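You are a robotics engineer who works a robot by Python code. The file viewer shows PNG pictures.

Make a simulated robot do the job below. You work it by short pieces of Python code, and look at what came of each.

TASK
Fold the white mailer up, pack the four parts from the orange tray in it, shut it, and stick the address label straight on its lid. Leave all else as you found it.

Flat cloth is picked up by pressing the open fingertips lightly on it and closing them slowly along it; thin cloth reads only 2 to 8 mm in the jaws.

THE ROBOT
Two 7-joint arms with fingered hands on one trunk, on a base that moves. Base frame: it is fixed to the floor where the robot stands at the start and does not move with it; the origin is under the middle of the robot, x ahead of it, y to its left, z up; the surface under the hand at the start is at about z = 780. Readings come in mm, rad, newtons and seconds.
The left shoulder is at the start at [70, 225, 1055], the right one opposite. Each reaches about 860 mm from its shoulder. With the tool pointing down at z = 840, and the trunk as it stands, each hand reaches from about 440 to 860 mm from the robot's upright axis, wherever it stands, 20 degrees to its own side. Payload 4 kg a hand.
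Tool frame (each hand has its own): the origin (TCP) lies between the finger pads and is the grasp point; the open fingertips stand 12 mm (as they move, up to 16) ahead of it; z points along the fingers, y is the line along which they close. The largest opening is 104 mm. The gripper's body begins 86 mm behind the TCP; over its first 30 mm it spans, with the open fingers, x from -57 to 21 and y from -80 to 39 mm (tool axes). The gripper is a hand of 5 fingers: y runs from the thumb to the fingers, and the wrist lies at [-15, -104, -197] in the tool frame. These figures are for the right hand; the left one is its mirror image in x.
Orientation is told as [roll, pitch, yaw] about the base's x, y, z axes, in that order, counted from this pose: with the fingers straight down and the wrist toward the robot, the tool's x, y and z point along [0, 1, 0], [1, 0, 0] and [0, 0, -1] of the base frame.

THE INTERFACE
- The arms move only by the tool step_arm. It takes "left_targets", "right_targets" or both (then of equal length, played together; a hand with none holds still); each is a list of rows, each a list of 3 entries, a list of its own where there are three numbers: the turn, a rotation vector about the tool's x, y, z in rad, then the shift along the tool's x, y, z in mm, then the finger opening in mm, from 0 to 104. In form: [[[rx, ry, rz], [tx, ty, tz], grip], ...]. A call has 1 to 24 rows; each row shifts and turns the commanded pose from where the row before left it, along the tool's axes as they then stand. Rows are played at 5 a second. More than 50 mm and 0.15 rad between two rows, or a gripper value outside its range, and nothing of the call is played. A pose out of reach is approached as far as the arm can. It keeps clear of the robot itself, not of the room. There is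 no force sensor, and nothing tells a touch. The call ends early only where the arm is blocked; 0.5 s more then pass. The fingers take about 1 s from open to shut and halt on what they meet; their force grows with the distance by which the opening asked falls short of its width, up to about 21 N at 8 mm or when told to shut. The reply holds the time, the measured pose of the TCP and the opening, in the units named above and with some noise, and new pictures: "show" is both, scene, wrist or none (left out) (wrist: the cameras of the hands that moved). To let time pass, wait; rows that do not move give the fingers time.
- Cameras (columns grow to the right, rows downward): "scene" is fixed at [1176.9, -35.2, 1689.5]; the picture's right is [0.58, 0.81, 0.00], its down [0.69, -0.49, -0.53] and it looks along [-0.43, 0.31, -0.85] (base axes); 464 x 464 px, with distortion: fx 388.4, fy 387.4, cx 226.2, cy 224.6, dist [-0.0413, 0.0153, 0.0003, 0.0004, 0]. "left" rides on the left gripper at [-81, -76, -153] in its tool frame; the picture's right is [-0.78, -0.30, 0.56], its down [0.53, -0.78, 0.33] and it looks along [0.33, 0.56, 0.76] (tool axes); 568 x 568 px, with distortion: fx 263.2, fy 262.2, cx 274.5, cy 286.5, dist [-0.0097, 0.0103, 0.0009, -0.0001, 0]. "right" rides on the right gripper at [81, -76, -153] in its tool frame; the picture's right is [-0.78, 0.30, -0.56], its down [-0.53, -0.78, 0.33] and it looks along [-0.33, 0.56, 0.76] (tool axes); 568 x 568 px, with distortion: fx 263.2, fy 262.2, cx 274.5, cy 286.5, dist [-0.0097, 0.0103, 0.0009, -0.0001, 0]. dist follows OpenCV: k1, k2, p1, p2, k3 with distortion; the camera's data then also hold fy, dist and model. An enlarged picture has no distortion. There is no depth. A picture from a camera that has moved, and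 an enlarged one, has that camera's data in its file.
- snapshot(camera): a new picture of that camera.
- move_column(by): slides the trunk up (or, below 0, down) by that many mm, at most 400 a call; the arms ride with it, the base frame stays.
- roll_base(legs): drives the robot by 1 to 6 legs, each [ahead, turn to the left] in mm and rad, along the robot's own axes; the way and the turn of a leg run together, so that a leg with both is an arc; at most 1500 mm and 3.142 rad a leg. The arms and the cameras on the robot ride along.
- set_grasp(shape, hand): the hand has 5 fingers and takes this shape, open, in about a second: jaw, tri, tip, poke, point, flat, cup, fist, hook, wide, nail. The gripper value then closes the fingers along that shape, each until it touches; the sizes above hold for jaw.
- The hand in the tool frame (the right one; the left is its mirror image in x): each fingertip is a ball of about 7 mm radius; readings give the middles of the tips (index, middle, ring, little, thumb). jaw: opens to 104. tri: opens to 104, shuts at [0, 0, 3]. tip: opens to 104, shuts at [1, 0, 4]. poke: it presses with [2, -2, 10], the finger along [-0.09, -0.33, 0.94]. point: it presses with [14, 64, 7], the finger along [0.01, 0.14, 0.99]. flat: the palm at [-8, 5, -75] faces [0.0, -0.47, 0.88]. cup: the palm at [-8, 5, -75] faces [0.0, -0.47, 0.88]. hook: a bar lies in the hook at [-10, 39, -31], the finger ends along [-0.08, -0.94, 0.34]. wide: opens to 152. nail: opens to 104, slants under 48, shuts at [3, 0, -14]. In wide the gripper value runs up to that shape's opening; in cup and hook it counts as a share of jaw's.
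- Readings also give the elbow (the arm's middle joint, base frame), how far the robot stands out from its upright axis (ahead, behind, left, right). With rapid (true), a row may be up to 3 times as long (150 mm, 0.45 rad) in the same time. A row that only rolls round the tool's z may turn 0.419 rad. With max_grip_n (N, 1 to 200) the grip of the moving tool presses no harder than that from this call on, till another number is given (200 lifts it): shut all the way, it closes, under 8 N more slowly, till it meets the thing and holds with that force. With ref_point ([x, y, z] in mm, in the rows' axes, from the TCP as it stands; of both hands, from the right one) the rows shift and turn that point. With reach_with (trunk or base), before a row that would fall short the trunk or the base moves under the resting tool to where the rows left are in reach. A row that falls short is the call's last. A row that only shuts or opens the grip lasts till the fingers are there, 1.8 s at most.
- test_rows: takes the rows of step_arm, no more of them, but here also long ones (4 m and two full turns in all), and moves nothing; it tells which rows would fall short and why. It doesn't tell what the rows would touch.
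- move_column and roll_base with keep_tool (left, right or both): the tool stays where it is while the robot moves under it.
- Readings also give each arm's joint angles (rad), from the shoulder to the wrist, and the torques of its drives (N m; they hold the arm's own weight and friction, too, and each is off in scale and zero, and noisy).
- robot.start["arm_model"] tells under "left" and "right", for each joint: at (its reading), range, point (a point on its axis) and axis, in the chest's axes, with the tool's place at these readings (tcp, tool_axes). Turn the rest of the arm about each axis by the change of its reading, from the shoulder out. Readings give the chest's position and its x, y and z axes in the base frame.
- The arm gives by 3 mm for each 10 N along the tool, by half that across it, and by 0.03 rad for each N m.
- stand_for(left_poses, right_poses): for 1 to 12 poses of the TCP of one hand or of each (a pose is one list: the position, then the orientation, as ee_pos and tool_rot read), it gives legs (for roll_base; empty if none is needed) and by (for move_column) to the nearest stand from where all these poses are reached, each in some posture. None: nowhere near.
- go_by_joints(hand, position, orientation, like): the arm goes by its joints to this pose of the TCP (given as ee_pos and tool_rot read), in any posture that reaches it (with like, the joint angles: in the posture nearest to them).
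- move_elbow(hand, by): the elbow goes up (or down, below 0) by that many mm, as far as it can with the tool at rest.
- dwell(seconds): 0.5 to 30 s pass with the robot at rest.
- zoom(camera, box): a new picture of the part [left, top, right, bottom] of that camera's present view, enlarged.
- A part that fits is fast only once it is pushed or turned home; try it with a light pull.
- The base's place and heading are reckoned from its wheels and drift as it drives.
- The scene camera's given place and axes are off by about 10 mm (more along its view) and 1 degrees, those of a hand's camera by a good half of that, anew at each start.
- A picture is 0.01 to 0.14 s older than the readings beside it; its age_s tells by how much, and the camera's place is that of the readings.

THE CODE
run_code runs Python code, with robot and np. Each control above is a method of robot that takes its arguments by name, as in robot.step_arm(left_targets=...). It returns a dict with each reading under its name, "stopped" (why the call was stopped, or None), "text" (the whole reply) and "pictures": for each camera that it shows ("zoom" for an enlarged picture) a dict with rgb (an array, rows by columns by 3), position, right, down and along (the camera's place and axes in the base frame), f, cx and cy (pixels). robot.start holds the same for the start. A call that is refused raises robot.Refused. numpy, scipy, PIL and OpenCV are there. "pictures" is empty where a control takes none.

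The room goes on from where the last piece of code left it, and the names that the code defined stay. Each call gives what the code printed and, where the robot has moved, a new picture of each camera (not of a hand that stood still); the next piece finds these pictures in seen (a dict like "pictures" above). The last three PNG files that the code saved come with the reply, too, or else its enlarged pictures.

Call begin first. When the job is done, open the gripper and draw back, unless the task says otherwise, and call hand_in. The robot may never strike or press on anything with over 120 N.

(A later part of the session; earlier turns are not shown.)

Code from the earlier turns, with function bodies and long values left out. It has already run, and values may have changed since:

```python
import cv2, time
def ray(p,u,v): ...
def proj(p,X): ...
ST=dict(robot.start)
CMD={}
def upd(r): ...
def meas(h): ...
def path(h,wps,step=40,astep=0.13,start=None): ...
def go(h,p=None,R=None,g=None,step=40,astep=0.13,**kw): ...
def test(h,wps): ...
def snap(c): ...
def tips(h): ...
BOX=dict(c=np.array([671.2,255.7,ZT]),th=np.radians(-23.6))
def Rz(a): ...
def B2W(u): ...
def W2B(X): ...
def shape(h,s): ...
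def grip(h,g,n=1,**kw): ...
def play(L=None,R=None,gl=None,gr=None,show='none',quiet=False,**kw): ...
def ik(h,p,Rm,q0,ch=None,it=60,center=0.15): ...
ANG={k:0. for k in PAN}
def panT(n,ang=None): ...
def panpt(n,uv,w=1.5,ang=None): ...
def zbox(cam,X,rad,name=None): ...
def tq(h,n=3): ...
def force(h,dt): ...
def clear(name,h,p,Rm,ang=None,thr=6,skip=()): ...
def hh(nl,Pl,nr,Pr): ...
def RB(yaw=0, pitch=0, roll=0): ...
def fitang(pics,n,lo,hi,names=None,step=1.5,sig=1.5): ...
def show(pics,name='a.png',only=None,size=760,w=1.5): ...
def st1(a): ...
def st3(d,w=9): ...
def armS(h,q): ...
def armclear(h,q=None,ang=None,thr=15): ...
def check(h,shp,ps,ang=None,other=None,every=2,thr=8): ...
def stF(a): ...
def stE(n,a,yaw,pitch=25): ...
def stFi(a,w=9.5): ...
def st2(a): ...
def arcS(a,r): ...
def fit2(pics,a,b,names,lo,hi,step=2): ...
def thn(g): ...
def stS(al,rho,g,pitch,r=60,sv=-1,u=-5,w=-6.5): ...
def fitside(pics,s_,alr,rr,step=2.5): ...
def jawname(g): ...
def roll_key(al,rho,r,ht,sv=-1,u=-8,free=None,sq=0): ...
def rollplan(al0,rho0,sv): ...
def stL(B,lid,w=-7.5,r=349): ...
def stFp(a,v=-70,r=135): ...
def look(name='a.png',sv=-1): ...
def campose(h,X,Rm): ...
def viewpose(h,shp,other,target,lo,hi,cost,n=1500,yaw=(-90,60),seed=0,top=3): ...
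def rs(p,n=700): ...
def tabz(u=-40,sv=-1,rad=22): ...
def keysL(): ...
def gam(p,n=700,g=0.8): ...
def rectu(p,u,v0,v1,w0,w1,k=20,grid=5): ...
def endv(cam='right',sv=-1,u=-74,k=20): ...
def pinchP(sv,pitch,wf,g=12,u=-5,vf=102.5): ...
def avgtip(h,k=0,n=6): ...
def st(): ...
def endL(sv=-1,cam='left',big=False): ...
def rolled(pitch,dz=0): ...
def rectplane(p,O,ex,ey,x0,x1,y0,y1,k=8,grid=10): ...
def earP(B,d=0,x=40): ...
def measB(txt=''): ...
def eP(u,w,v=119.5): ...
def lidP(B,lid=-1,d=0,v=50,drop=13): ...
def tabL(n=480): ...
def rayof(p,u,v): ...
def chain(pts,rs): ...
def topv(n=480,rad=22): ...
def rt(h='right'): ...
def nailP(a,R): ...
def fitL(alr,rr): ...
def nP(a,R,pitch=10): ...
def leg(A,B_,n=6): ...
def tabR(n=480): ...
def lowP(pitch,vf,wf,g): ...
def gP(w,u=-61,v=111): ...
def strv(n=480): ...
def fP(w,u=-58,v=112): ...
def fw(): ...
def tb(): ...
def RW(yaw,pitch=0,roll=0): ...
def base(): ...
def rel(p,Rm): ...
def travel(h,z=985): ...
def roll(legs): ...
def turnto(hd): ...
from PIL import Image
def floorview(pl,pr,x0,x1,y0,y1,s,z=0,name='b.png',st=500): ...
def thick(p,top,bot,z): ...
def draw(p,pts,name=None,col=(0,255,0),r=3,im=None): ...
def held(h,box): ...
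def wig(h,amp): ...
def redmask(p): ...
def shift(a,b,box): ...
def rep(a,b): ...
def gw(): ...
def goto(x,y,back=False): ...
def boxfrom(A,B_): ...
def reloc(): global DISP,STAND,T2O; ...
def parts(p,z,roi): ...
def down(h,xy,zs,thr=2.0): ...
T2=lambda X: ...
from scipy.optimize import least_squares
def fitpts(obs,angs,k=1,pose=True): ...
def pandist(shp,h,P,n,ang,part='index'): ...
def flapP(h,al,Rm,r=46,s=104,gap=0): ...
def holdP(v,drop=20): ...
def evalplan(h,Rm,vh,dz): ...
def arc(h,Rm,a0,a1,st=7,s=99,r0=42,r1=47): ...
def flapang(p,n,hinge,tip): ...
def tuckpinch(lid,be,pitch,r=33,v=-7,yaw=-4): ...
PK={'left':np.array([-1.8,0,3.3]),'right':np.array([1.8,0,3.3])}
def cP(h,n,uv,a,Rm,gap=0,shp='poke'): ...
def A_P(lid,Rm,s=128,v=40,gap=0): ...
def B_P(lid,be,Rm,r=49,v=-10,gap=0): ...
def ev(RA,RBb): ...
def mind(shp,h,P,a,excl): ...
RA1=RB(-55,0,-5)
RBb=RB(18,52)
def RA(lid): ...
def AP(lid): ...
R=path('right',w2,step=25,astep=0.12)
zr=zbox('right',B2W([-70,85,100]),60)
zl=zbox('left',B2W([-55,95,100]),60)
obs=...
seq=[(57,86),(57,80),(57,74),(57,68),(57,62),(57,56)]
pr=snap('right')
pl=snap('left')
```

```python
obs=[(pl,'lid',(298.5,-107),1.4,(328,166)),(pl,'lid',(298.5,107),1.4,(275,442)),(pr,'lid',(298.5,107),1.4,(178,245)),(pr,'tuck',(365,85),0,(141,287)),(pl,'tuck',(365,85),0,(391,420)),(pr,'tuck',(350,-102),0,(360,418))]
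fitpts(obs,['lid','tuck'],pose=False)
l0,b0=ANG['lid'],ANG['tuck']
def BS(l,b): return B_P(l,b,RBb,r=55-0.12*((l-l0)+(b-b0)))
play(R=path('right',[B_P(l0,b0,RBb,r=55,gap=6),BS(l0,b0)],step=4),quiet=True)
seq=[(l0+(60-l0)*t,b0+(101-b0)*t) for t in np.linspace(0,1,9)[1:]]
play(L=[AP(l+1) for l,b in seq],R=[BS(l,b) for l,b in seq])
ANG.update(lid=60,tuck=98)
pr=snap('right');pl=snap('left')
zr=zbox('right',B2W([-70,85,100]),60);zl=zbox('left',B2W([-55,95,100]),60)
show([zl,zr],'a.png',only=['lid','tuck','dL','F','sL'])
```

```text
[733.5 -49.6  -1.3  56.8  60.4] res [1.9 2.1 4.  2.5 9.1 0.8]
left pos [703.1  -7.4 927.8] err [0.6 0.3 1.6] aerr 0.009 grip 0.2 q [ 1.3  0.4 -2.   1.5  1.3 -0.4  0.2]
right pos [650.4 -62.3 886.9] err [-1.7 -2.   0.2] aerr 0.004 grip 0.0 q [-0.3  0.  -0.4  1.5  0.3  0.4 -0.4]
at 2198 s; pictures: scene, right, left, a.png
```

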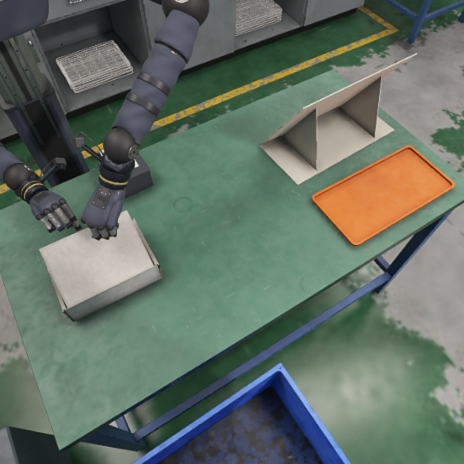

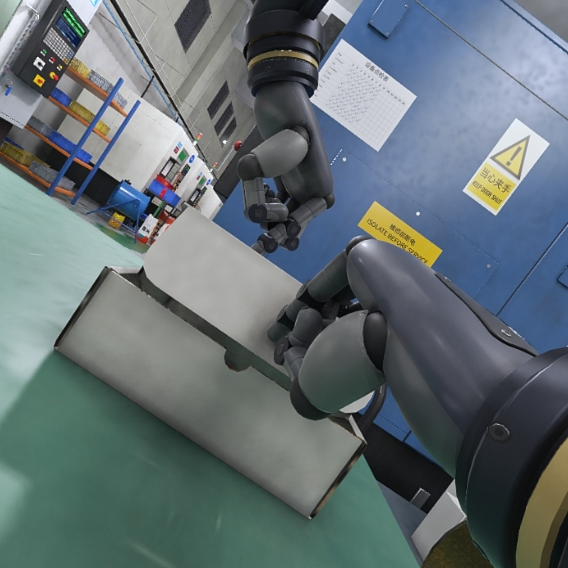

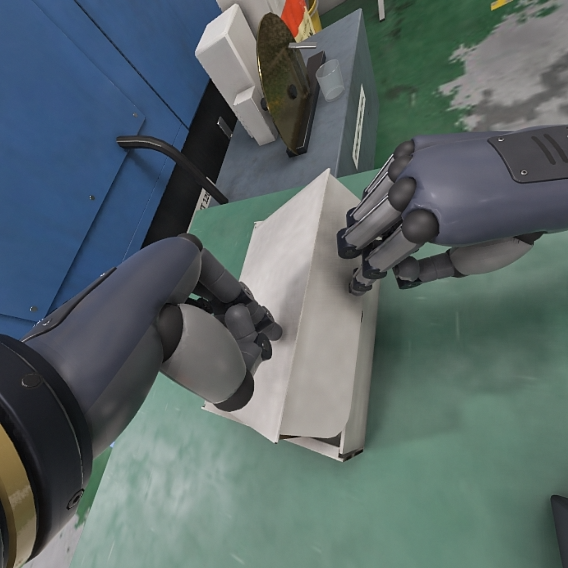

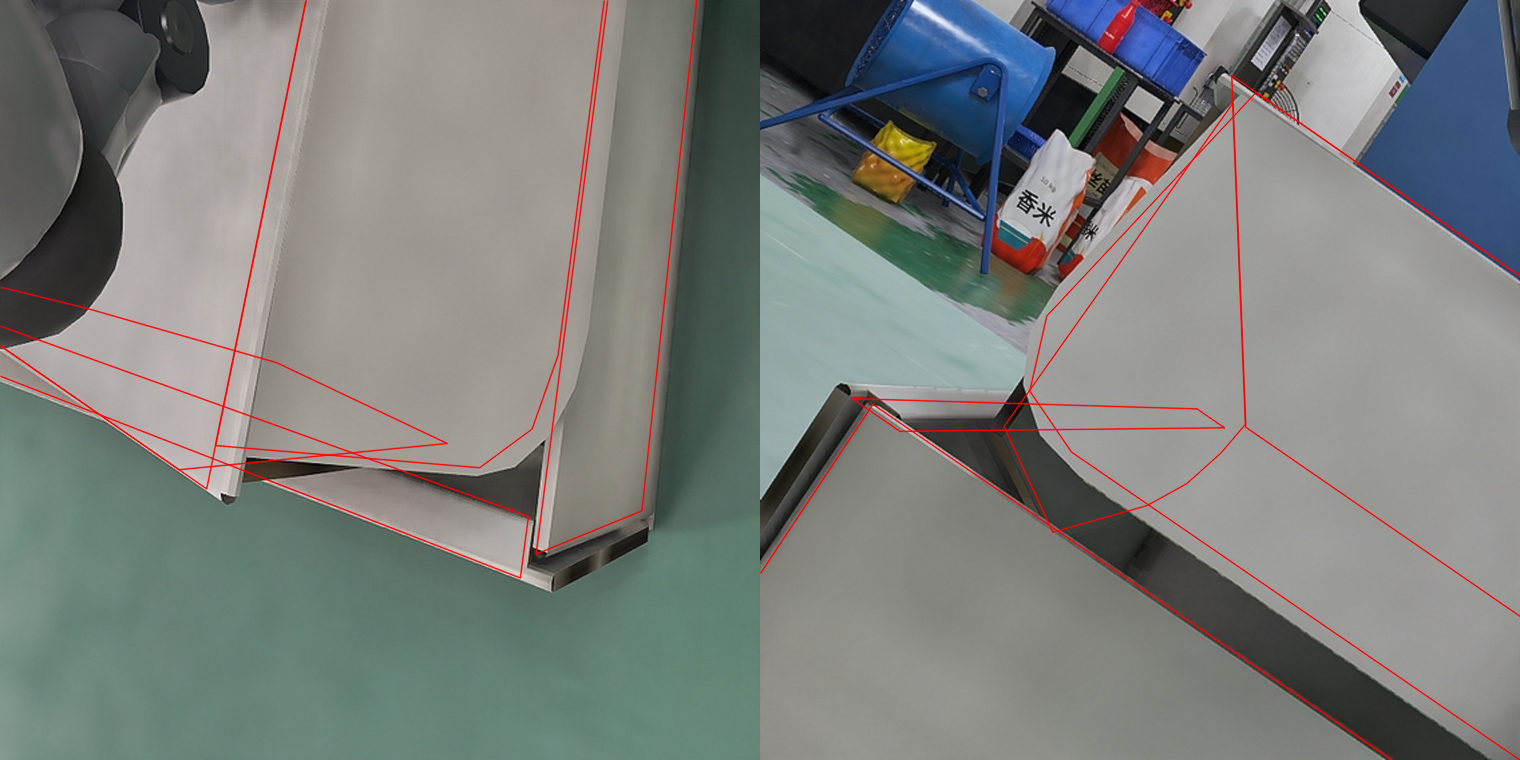

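```python
def edge3(pa,a1,a2,pb,b1,b2,k=1,vs=(90,0)):
    def pl_(p,u1,u2):
        o,d1=ray(p,u1[0]*k,u1[1]*k);_,d2=ray(p,u2[0]*k,u2[1]*k);n=np.cross(d1,d2);return n,n@o
    (n1,c1),(n2,c2)=pl_(pa,a1,a2),pl_(pb,b1,b2);ey=Rz(BOX['th'])[:,1]
    return [W2B(np.linalg.solve(np.array([n1,n2,ey]),[c1,c2,ey@BOX['c']+v])).round(1) for v in vs]
k=568/760
print('tuck tip',edge3(zl,(589,320),(626,0),zr,(340,492),(730,755),k,(80,40)))
print('F top outer',edge3(zl,(554,552),(564,425),zr,(113,414),(622,760),k,(110,85)))
print('crease',edge3(zl,(241,496),(326,0),zr,(500,95),(760,280),k,(100,40)))
print(W2B(tips('right'))[0],W2B(tips('left'))[0])
```

```text
tuck tip [array([-82.1,  80. ,  85.3]), array([-81.8,  40. ,  85.5])]
F top outer [array([-78.1, 110. ,  74.1]), array([-76.7,  85. ,  73.7])]
crease [array([-58.6, 100. , 148.5]), array([-56.6,  40. , 147.9])]
[-82.5 -11.  106.2] [-33.2  41.4 145. ]
at 2198 s; pictures: none, as the robot has not moved
```

```python
def bmove(h,d): p,Rm=CMD[h];return (p+Rz(BOX['th'])@np.array(d,float),Rm)
play(R=path('right',[bmove('right',[8,0,-4])],step=2.5),L=path('left',[bmove('left',[-1,0,-2])],step=1))
zr=zbox('right',B2W([-70,85,100]),60);zl=zbox('left',B2W([-55,95,100]),60)
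Image.fromarray(np.hstack([cv2.resize(z['rgb'],(760,760),interpolation=cv2.INTER_CUBIC) for z in(zl,zr)])).save('a.png')
```

```text
left pos [702.3  -6.7 925.3] err [0.8 1.  1.1] aerr 0.009 grip 0.2 q [ 1.3  0.4 -2.   1.5  1.3 -0.4  0.2]
right pos [659.6 -60.5 884.9] err [-0.5 -0.   2.2] aerr 0.004 grip 0.0 q [-0.3  0.  -0.4  1.4  0.3  0.4 -0.4]
at 2200 s; pictures: scene, right, a.png
```

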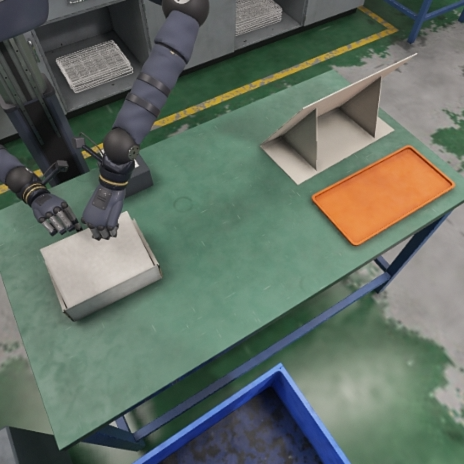

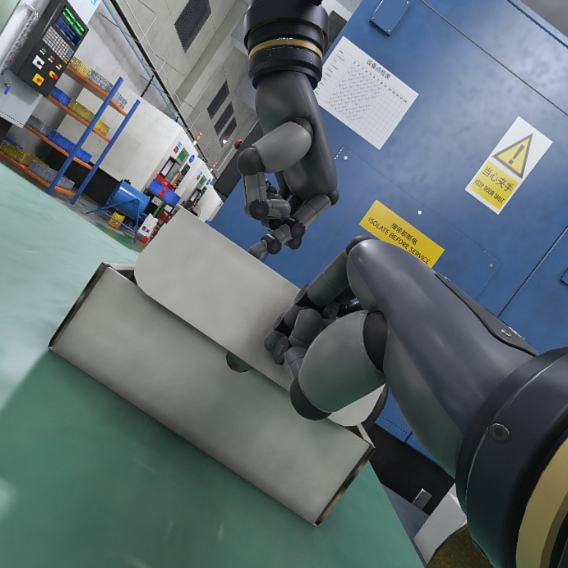

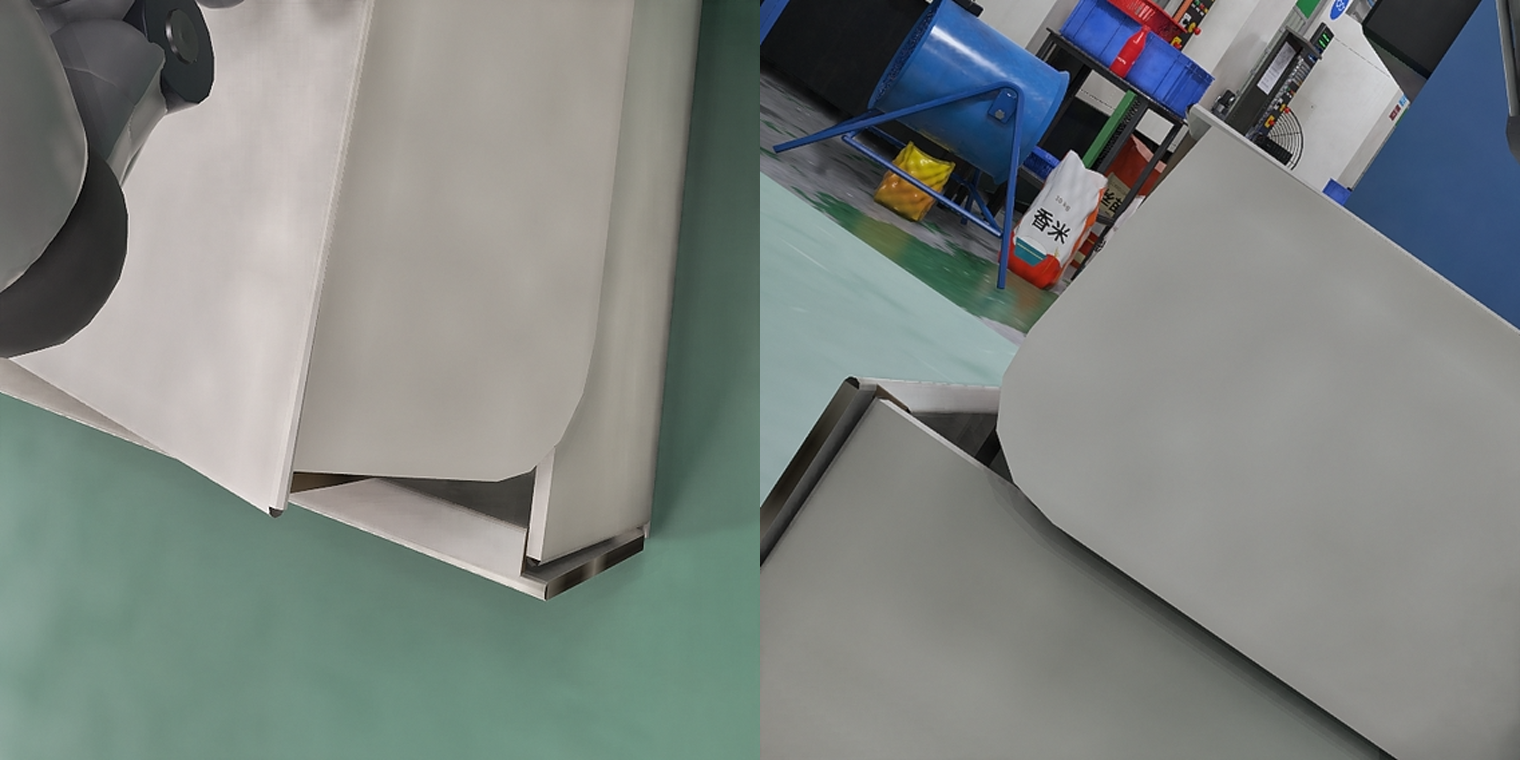

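```python
print(ST['right_fingertips'],W2B(tips('right')).round(1),W2B(meas('right')[0]))
print('tuck tip',edge3(zl,(596,340),(634,0),zr,(298,527),(620,752),k,(80,40)))
print('F top outer',edge3(zl,(541,560),(553,452),zr,(118,402),(250,484),k,(110,95)))
print('crease',edge3(zl,(284,510),(372,0),zr,(470,133),(760,333),k,(100,40)))
z1=zbox('left',B2W([-80,-10,110]),45);z2=zbox('right',B2W([-80,-10,105]),45)
Image.fromarray(np.hstack([z1['rgb'],z2['rgb']])).save('a.png')
```

```text
[[4.3, -8.4, -0.4], [-9.4, -4.0, -46.8], [-24.9, -7.3, -54.6], [-37.0, -9.4, -61.3], [5.7, -2.9, -41.5]] [[ -80.2  -10.1   98.5]
 [-108.4  -33.4  130.5]
 [-111.5  -50.7  132.7]
 [-114.1  -64.2  135.2]
 [-108.3  -17.6  128.1]] [-73.7 -12.6 104.9]
tuck tip [array([-81.5,  80. ,  77.1]), array([-80.9,  40. ,  76.5])]
F top outer [array([-76.7, 110. ,  75.8]), array([-76.6,  95. ,  76.5])]
crease [array([-61.2, 100. , 140.2]), array([-60.4,  40. , 140.5])]
at 2200 s; pictures: a.png
```

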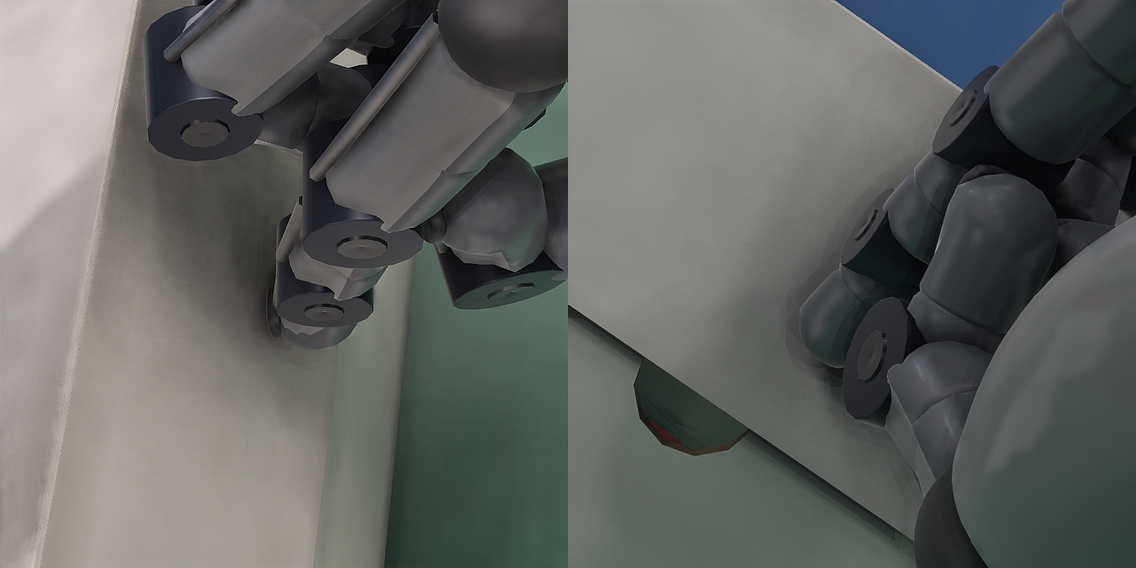

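```python
play(R=path('right',[bmove('right',[-6,0,6]),bmove('right',[-14,0,16]),bmove('right',[-26,0,34]),bmove('right',[-50,-10,55])],step=4),quiet=True)
play(L=[AP(l) for l in(60,58,56,54)],quiet=True)
TH=np.array([0,-59.5,2.])
def T_P(lid,be,Rm,r=52,v=-15,gap=0):
    a=dict(ANG,lid=lid,tuck=be);off=-7-gap
    for i in range(3):
        P=(B2W(panpt('tuck',(298.5+r,v),off,a)[0])-Rm@TH,Rm);d,_=pandist('jaw104','right',P,'tuck',a,'thumb');off+=d-gap
    return P
for yaw in(10,25,35):
  for pt in(15,25):
    Rm=RB(yaw,pt);out=[]
    for lid,be in((54,68),(57,104),(64,104),(69,103)):
        a=dict(ANG,lid=lid,tuck=be);P=T_P(lid,be,Rm);q,e,mg,el=ik('right',*P,[0.6,0.6,-0.7,1.5,0.9,-1.1,0.2])
        out.append((mind('jaw104','right',P,a,[('thumb','tuck'),('thumb','F'),('thumb','lid')]),hh('poke',AP(lid),'jaw104',P)[0],round(mg,2),int(pandist('jaw104','right',P,'tuck',a,'thumb')[1][0]-298.5)))
    print(yaw,pt,out)
```

```text
10 15 [(('index', 'lid', 35), -2, np.float64(0.67), 52), (('index', 'lid', 24), -3, np.float64(0.7), 52), (('index', 'lid', 14), -1, np.float64(0.69), 52), (('index', 'lid', 6), 0, np.float64(0.68), 0)]
10 25 [(None, -2, np.float64(0.64), 52), (('index', 'lid', 37), 0, np.float64(0.67), 52), (('index', 'lid', 28), 1, np.float64(0.65), 52), (('index', 'lid', 22), 1, np.float64(0.64), 52)]
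25 15 [(('index', 'lid', 29), -16, np.float64(0.66), 52), (('index', 'lid', 18), -15, np.float64(0.77), 52), (('index', 'lid', 9), -16, np.float64(0.75), 52), (('index', 'lid', 2), -14, np.float64(0.73), 52)]
25 25 [(None, -14, np.float64(0.63), 52), (('index', 'lid', 31), -14, np.float64(0.73), 52), (('index', 'lid', 24), -14, np.float64(0.71), 52), (('index', 'lid', 18), -13, np.float64(0.69), 52)]
35 15 [(('index', 'lid', 23), -14, np.float64(0.67), 52), (('index', 'lid', 13), -14, np.float64(0.81), 52), (('index', 'lid', 5), -16, np.float64(0.79), 52), (('index', 'lid', -1), -17, np.float64(0.78), 52)]
35 25 [(('index', 'lid', 36), -14, np.float64(0.64), 52), (('index', 'lid', 26), -14, np.float64(0.79), 52), (('index', 'lid', 20), -15, np.float64(0.77), 52), (('index', 'lid', 15), -15, np.float64(0.75), 52)]
at 2206 s; pictures: scene, right, left
```

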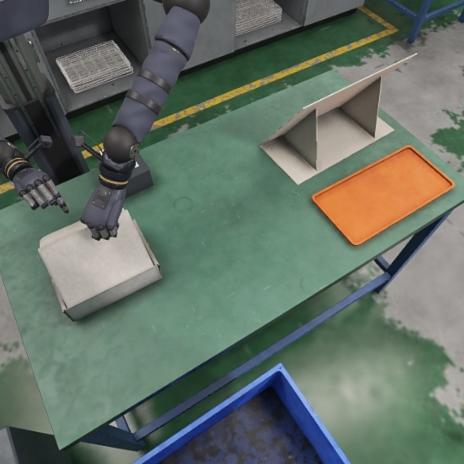

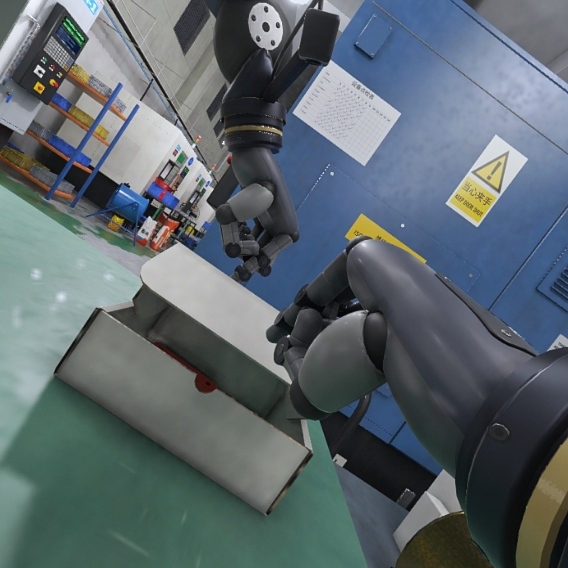

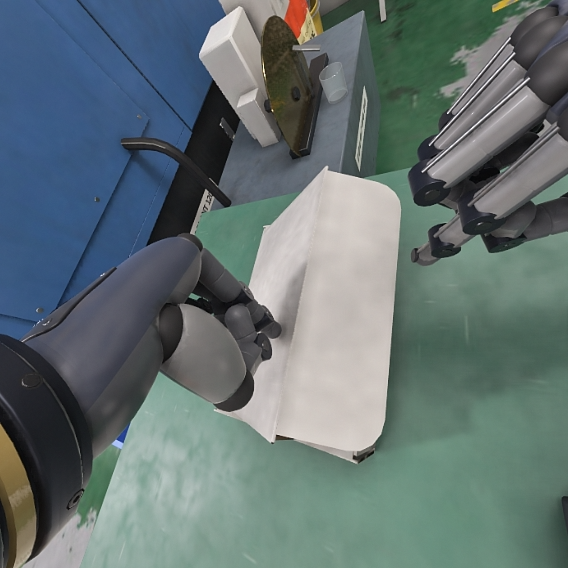

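```python
def AP2(lid,v): return A_P(lid,RA1,s=128,v=v)
for va in(40,70):
 for yaw,v in((-10,-15),(0,-20),(-10,-30)):
    Rm=RB(yaw,24);out=[]
    for lid,be in((54,68),(57,104),(64,104),(69,103)):
        a=dict(ANG,lid=lid,tuck=be);P=T_P(lid,be,Rm,v=v);q,e,mg,el=ik('right',*P,[0.6,0.6,-0.7,1.5,0.9,-1.1,0.2])
        out.append((mind('jaw104','right',P,a,[('thumb','tuck'),('thumb','F'),('thumb','lid')]),hh('poke',AP2(lid,va),'jaw104',P),float(round(mg,2)),int(pandist('jaw104','right',P,'tuck',a,'thumb')[1][0]-298.5)))
    print(va,yaw,v,out)
```

```text
40 -10 -15 [(None, (13, 'cam', 'cam'), 0.58, 52), (('middle', 'lid', 35), (16, 'palm', 'palm'), 0.57, 52), (('middle', 'lid', 27), (16, 'index', 'palm'), 0.56, 52), (('middle', 'lid', 20), (16, 'index', 'palm'), 0.56, 52)]
40 0 -20 [(None, (16, 'index', 'index'), 0.66, 52), (('index', 'lid', 37), (13, 'palm', 'palm'), 0.64, 52), (('index', 'lid', 28), (13, 'index', 'palm'), 0.63, 52), (('index', 'lid', 21), (13, 'index', 'palm'), 0.62, 52)]
40 -10 -30 [(None, (11, 'cam', 'cam'), 0.61, 52), (('middle', 'lid', 35), (26, 'cam', 'cam'), 0.6, 52), (('middle', 'lid', 27), (29, 'palm', 'palm'), 0.59, 52), (('middle', 'lid', 20), (30, 'index', 'palm'), 0.58, 52)]
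70 -10 -15 [(None, (13, 'cam', 'cam'), 0.58, 52), (('middle', 'lid', 35), (28, 'cam', 'cam'), 0.57, 52), (('middle', 'lid', 27), (33, 'cam', 'cam'), 0.56, 52), (('middle', 'lid', 20), (36, 'cam', 'cam'), 0.56, 52)]
70 0 -20 [(None, (30, 'cam', 'cam'), 0.66, 52), (('index', 'lid', 37), (38, 'cam', 'cam'), 0.64, 52), (('index', 'lid', 28), (40, 'palm', 'palm'), 0.63, 52), (('index', 'lid', 21), (41, 'palm', 'palm'), 0.62, 52)]
70 -10 -30 [(None, (20, 'cam', 'cam'), 0.61, 52), (('middle', 'lid', 35), (33, 'cam', 'cam'), 0.6, 52), (('middle', 'lid', 27), (38, 'cam', 'cam'), 0.59, 52), (('middle', 'lid', 20), (41, 'cam', 'cam'), 0.58, 52)]
at 2206 s; pictures: none, as the robot has not moved
```

```python
play(L=path('left',[AP2(52,55),AP2(52,70)],step=5),quiet=True)
a=dict(ANG,lid=52,tuck=62)
Pw=(B2W([-130,-40,200]),RB(5,40));go('right',*Pw,step=15,quiet=True)
print(clear('jaw104','right',*Pw,a,thr=20),hh('poke',CMD['left'],'jaw104',Pw))
shape('right','jaw');grip('right',104,quiet=True)
RT=RB(0,24);Pp=T_P(52,62,RT,r=55,v=-20,gap=14)
R=path('right',[(Pp[0]+[-15,0,25],RT),Pp],step=12);check('right','jaw104',R,ang=a,other='poke')
play(R=R)
pr=snap('right');pl=snap('left');ANG.update(lid=52,tuck=68)
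show([pl,pr],'a.png',only=['lid','tuck','dL','dR','F','sL','sR'])
```

```text
[] (94, 'palm', 'index')
checked 9 q end [-0.1  0.2 -0.7  1.9  2.4  1.1 -2.2]
right pos [685.5 -66.8 970.7] err [0.7 1.7 1.1] aerr 0.002 grip 103.0 q [ 0.   0.2 -0.7  1.9  2.5  1.1 -2.1]
at 2214 s; pictures: scene, right, left, a.png
```

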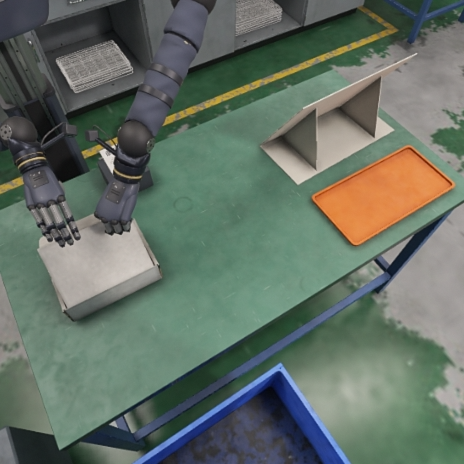

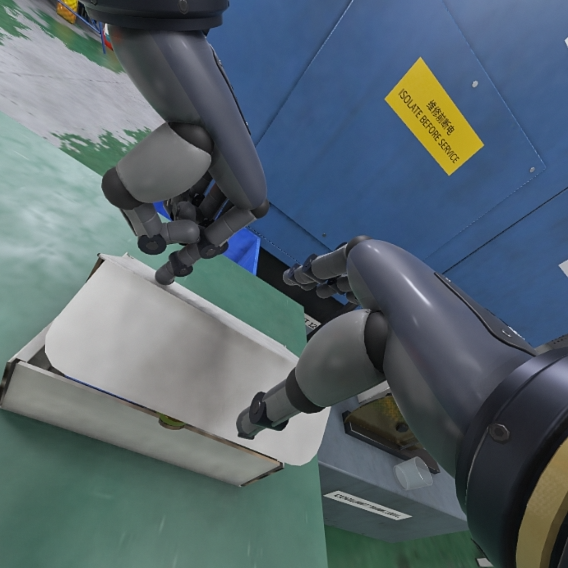

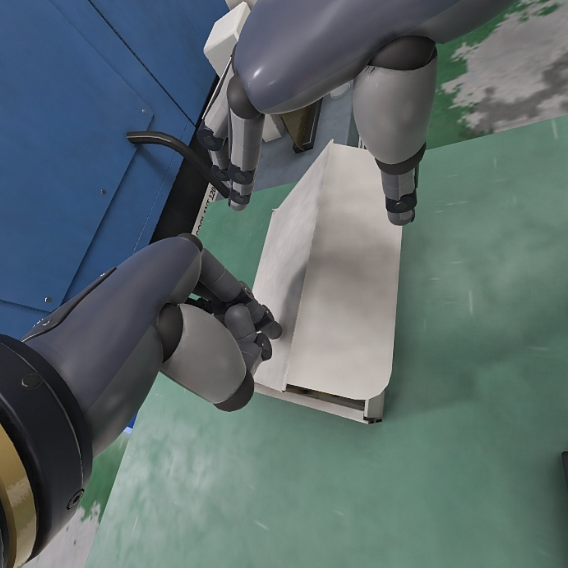

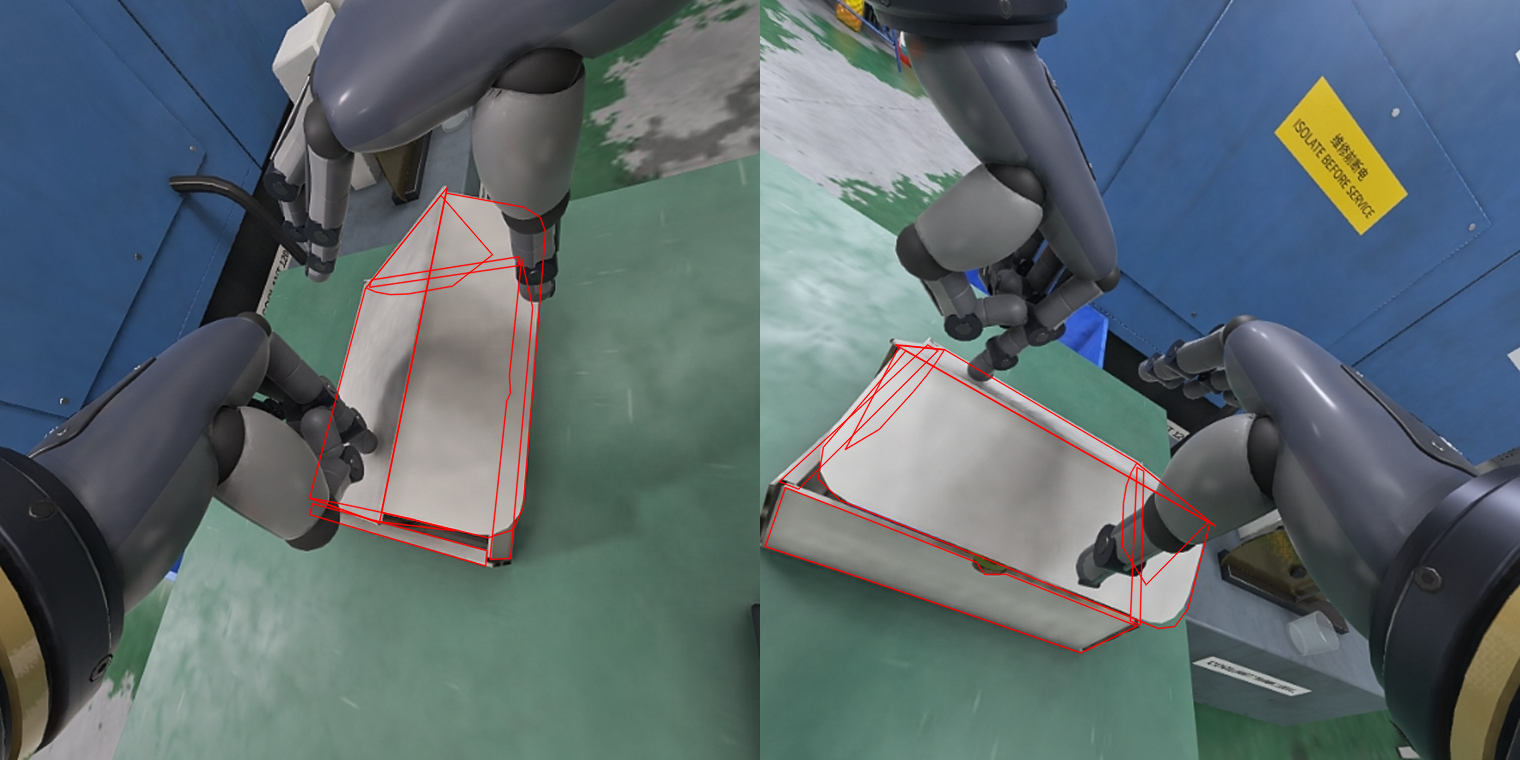

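```python
l0,b0=52,68
def TS(l,b): return T_P(l,b,RT,r=55-0.12*((l-l0)+(b-b0)),v=-20)
seq=[(l0+(55-l0)*t,b0+(105-b0)*t) for t in np.linspace(0,1,10)[1:]]
t=test('right',[TS(l0,b0),TS(*seq[-1]),TS(68,104)]);print(t);assert 'every row' in t
play(R=path('right',[T_P(l0,b0,RT,r=55,v=-20,gap=5),TS(l0,b0)],step=4),quiet=True)
play(L=[AP2(l+0.5,70) for l,b in seq],R=[TS(l,b) for l,b in seq])
ANG.update(lid=55,tuck=102)
zr=zbox('right',B2W([-70,70,105]),70);zl=zbox('left',B2W([-55,90,105]),60)
print(ST['right_fingertips'][4])
show([zl,zr],'a.png',only=['lid','tuck','F','sL'])
```

```text
every row is in reach
right fingertips at the last pose, as now bent (base frame): [[761.0, -65.0, 908.0], [765.0, -81.0, 910.0], [764.0, -97.0, 914.0], [753.0, -114.0, 930.0], [656.0, -67.0, 864.0]]
left pos [711.   22.8 938.3] err [1.  0.6 2.2] aerr 0.008 grip 0.2 q [ 1.3  0.5 -2.   1.5  1.4 -0.4  0. ]
right pos [713.7 -69.1 922.5] err [-1.5  0.1  1.5] aerr 0.004 grip 95.7 q [ 0.1  0.2 -0.7  1.7  2.4  1.  -2. ]
[0.0, -59.1, 1.3]
at 2220 s; pictures: scene, right, left, a.png
```

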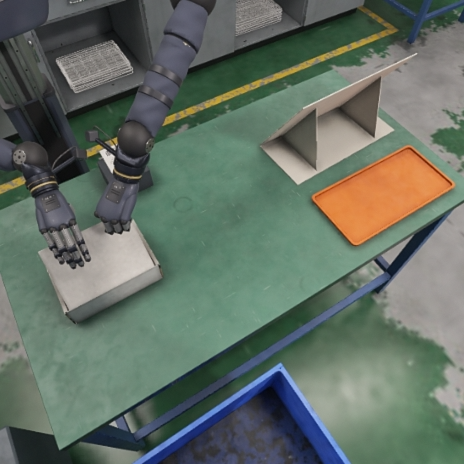

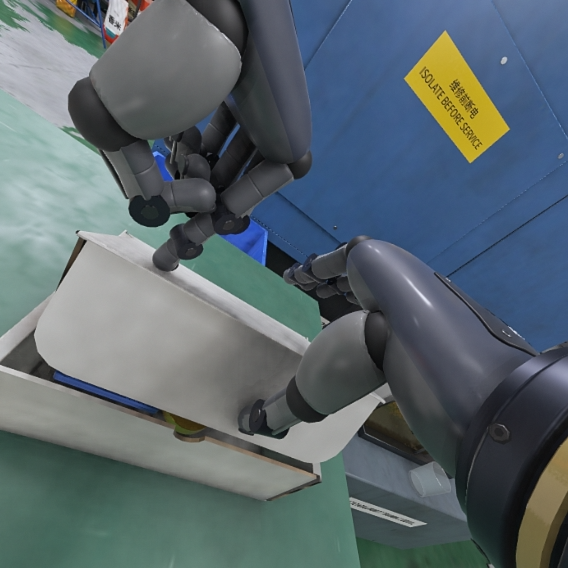

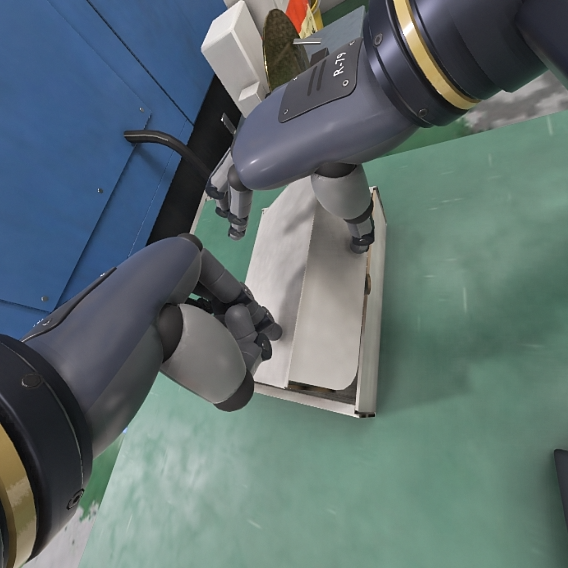

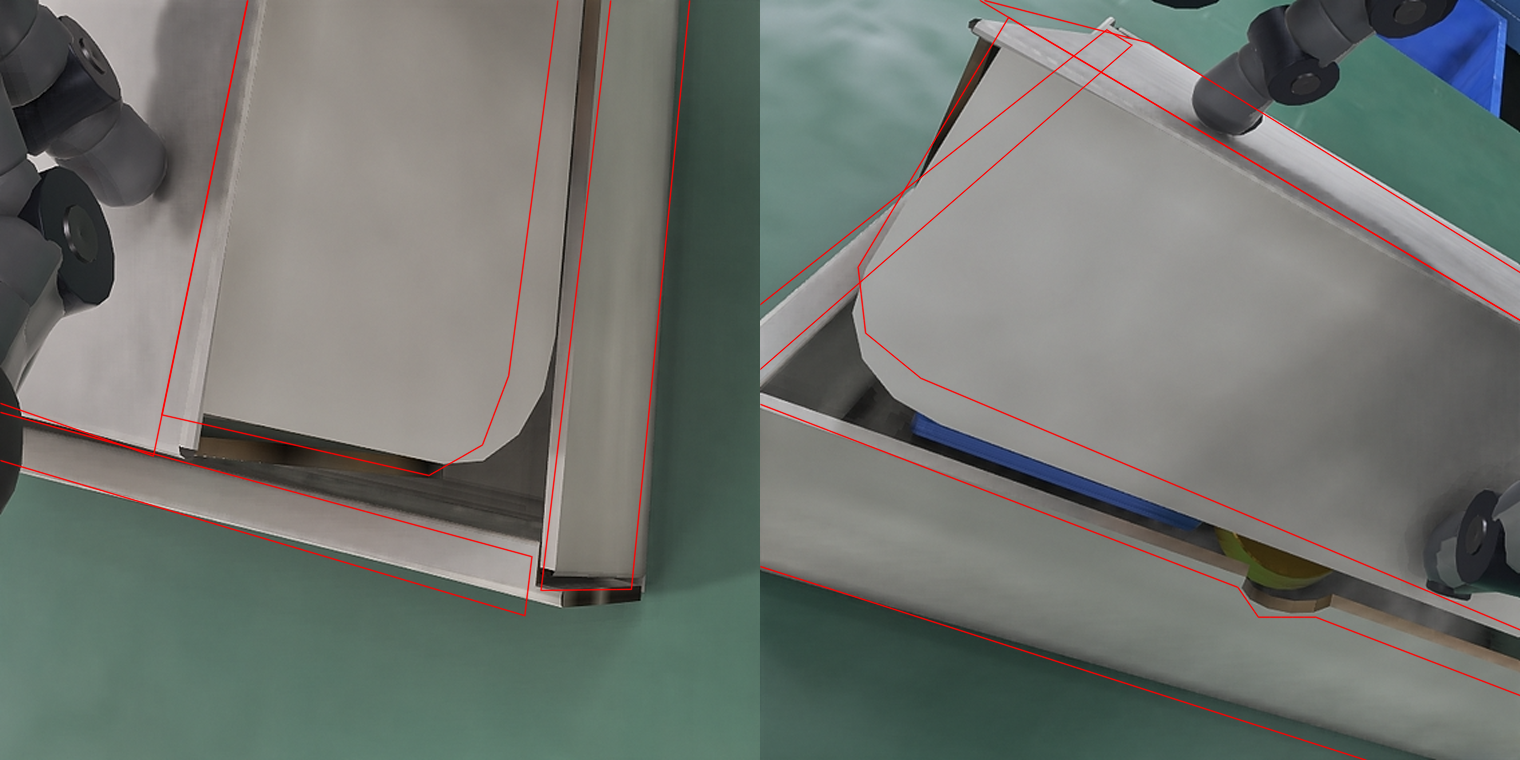

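```python
k=568/760
print('tuck tip',edge3(zl,(557,338),(582,0),zr,(142,405),(760,638),k,(80,30,-20)))
print('F top outer',edge3(zl,(561,570),(597,0),zr,(0,404),(760,671),k,(100,30,-20)))
print('crease',edge3(zl,(198,455),(265,0),zr,(240,45),(760,335),k,(100,30)))
print(W2B(tips('right'))[4],W2B(tips('left'))[0])
```

```text
tuck tip [array([-80.6,  80. , 103.8]), array([-77.3,  30. ,  99.8]), array([-74. , -20. ,  95.8])]
F top outer [array([-80.3, 100. ,  85.5]), array([-74.9,  30. ,  78.3]), array([-71.1, -20. ,  73.2])]
crease [array([-52.3, 100. , 158.4]), array([-46.4,  30. , 154.6])]
[-73.  -19.9 117.5] [-25.1  69.3 155.5]
at 2220 s; pictures: none, as the robot has not moved
```

```python
def fitall(obs,lines,angs,extra=None):
    x0=[BOX['c'][0],BOX['c'][1],np.degrees(BOX['th'])]+[ANG[a] for a in angs]
    def f(x):
        BOX['c']=np.array([x[0],x[1],780.]);BOX['th']=np.radians(x[2])
        for a,v in zip(angs,x[3:]): ANG[a]=float(v)
        r=[]
        for p,n,uv,w,px in obs:
            X=B2W(panpt(n,uv,w));r+=list((proj(p,X)[0]-np.array(px))*np.linalg.norm(X[0]-p['position'])/p['f'])
        for p,n,uv1,uv2,w,pxs in lines:
            X1=B2W(panpt(n,uv1,w))[0];X2=B2W(panpt(n,uv2,w))[0];e=(X2-X1)/np.linalg.norm(X2-X1)
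            for px in pxs:
                o,d=ray(p,*px);nn=np.cross(d,e);r.append((X1-o)@nn/np.linalg.norm(nn))
        if extra: r+=list(extra())
        return np.array(r)
    r=least_squares(f,x0,loss='soft_l1',diff_step=1e-4);res=f(r.x);print(r.x.round(1),'res',res.round(1))
pl=snap('left');pr=snap('right');K=lambda *a:tuple(np.array(a)*568/760)
obs=[(zl,'lid',(298.5,107),1.4,K(182,452)),(zr,'lid',(298.5,107),1.4,K(214,23)),(zl,'F',(-149,115.5),0,K(561,571)),(zr,'F',(-149,10),0,K(486,586)),(zr,'F',(-149,-10),0,K(572,609)),
(pl,'F',(-149,-115.5),0,(378,187)),(pl,'B',(150,-115.5),1.4,(264,210)),(pr,'F',(-149,-115.5),0,(320,477)),(pr,'F',(-76,-117),0,(266,501)),(zr,'B',(150,115.5),1.4,K(350,22)),(pr,'lid',(298.5,-107),1.4,(383,399))]
lines=[(zl,'tuck',(365,-50),(365,50),0,[K(557,338),K(582,0)]),(zr,'tuck',(365,-50),(365,50),0,[K(155,413),K(760,638)]),(zl,'F',(-149,-50),(-149,50),0,[K(597,0)]),(zr,'F',(-149,-50),(-149,50),0,[K(0,404),K(760,671)])]
Tt=np.mean([ (snap('scene') and 0) or tips('right')[4] for i in range(4)],0)
def thumbgap():
    Q=np.linalg.inv(panT('tuck'))@np.r_[W2B(Tt),1];return [-Q[2]-6.5]
fitall(obs,lines,['B','lid','tuck'],thumbgap)
def state():
    print('tip outer',panpt('tuck',(365,0),0).round(1),'F inner top',panpt('F',(-149,50),2.8).round(1),'thumb r',(np.linalg.inv(panT('tuck'))@np.r_[W2B(Tt),1]).round(1),'A gap',pandist('poke','left',meas('left'),'lid',ANG)[0].round(1))
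    H=panpt('lid',(150,0),1.4)[0];print('D',np.linalg.norm(panpt('tuck',(365,0),0)[0]-H).round(1),'to wall',np.linalg.norm(panpt('F',(-149,0),2.8)[0]-H).round(1))
state()
show([zl,zr],'a.png',only=['lid','tuck','F','sL'])
```

```text
[737.3 -49.4   1.2  91.1  55.3  97.7] res [ 0.1 -0.9 -0.  -0.4 -0.2  0.4  1.9 -0.8 -0.6 -0.1 -4.   2.5 -2.5  1.3 -1.7  2.4 -0.2 -0.2  1.2  1.   1.3  1.9  0.1 -0.1 -0.7  0.8 -0.8 -2.2 -0.2
 -0. ]
tip outer [[-79.5   0.   98.5]] F inner top [[-74.2  50.   74.5]] thumb r [347.1 -16.8  -6.5   1. ] A gap 3.2
D 155.8 to wall 148.9
at 2225 s; pictures: a.png
```

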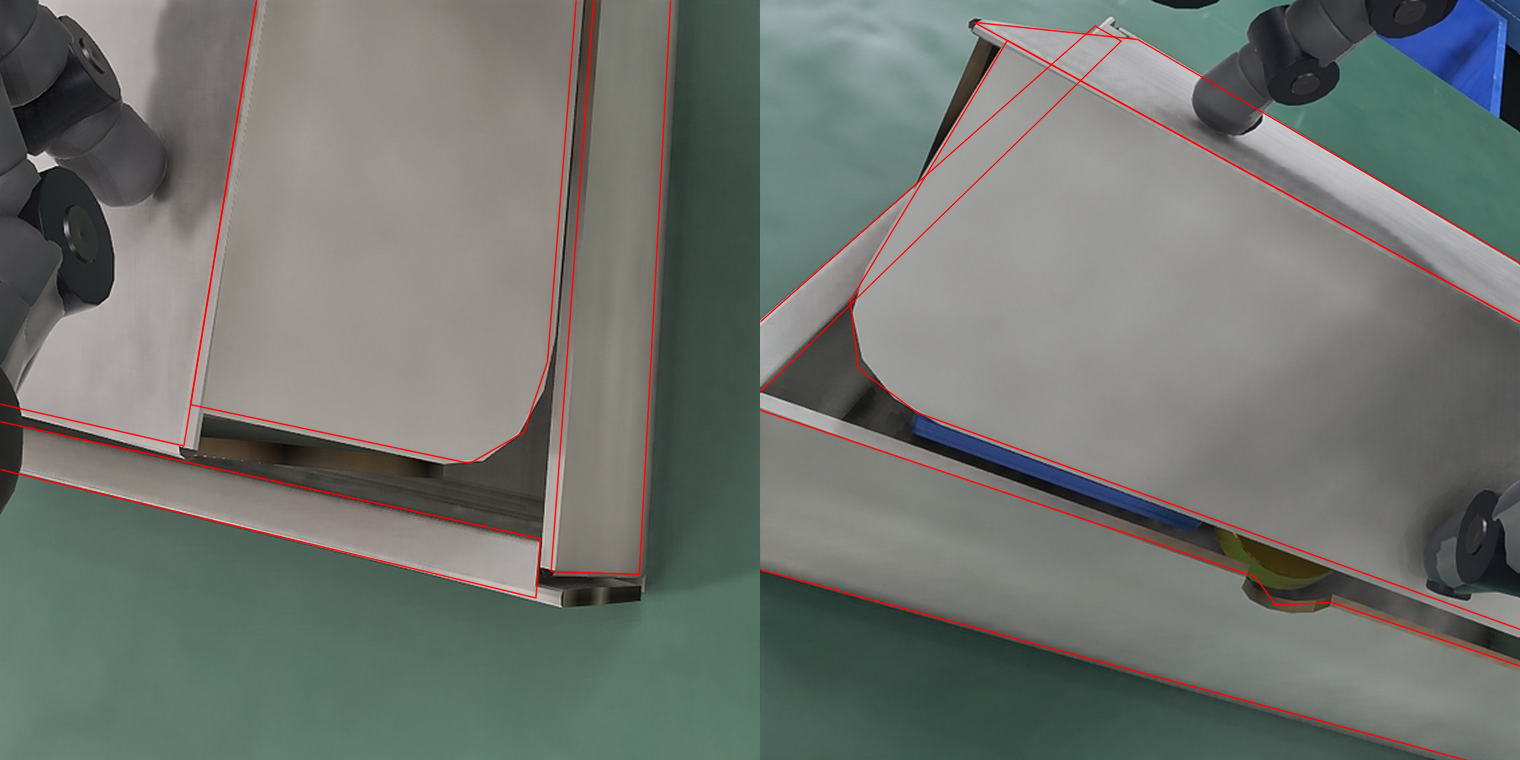

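```python
RH=RB(-50,0,-5)
def HP_(gap,s=9,v=55): 
    return (B2W(panpt('lid',(150+s,v),-7-gap)[0])-RH@PK['left'],RH)
w=[A_P(ANG['lid'],RH,s=120,v=70,gap=16),HP_(22,s=40,v=66),HP_(10)]
L=path('left',w,step=15);check('left','poke',L,other='jaw104',thr=8)
print(test('left',w+[HP_(-5)]));print(clear('poke','left',*HP_(-3),thr=10))
for l in(60,65,70): print(hh('poke',HP_(-3),'jaw104',T_P(l,105,RB(-2.5,24),r=48,v=-17)))
```

```text
checked 11 q end [ 1.   0.2 -1.6  0.7  1.7 -0.5 -0.5]
every row is in reach
left fingertips at the last pose, as now bent (base frame): [[799.0, 12.0, 869.0], [814.0, 20.0, 914.0], [824.0, 34.0, 920.0], [833.0, 45.0, 925.0], [803.0, 10.0, 909.0]]
[('index', 'B', 1), ('index', 'lid', -1)]
(55, 'cam', 'palm')
(60, 'thumb', 'index')
(60, 'thumb', 'index')
at 2227 s; pictures: scene
```

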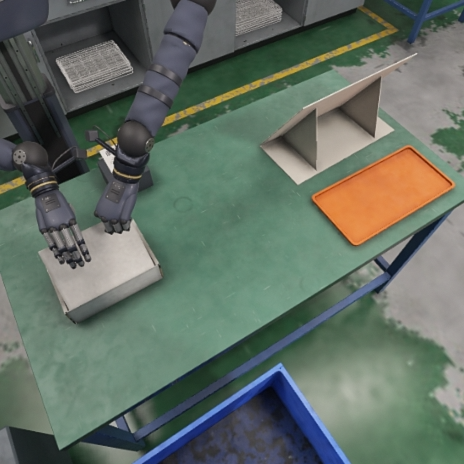

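```python
w=[A_P(ANG['lid'],RH,s=120,v=70,gap=16),HP_(22,s=40,v=60),HP_(9,v=44)]
play(L=path('left',w,step=15),quiet=True)
t0=tq('left',3)
for g in(5,2,0,-2,-4,-6):
    go('left',*HP_(g,v=44),quiet=True);f=force('left',tq('left',2)-t0);print(g,W2B(tips('left'))[0].round(1),np.round(f,1),ST['left_fingertips'][0])
    if np.linalg.norm(f)>4.5: break
gH=g
pr=snap('right');pl=snap('left');show([pl,pr],'a.png',only=['lid','tuck','F','sL','sR'])
```

```text
5 [73.9 44.9 93.4] [ 0.8 -0.2 -0.7] [-2.5, -0.4, 2.8]
2 [72.6 45.2 90. ] [ 1.  -0.5 -1.1] [-2.5, -0.4, 2.8]
0 [71.4 44.7 88.4] [ 0.3 -0.2 -0.6] [-2.5, -0.4, 2.8]
-2 [70.6 46.  88.9] [ 0.1 -1.1 -3.3] [-1.6, -1.1, 2.7]
-4 [72.1 44.1 88.8] [-0.9 -2.1 -7.1] [-1.6, 1.6, 3.1]
at 2249 s; pictures: scene, left, a.png
```

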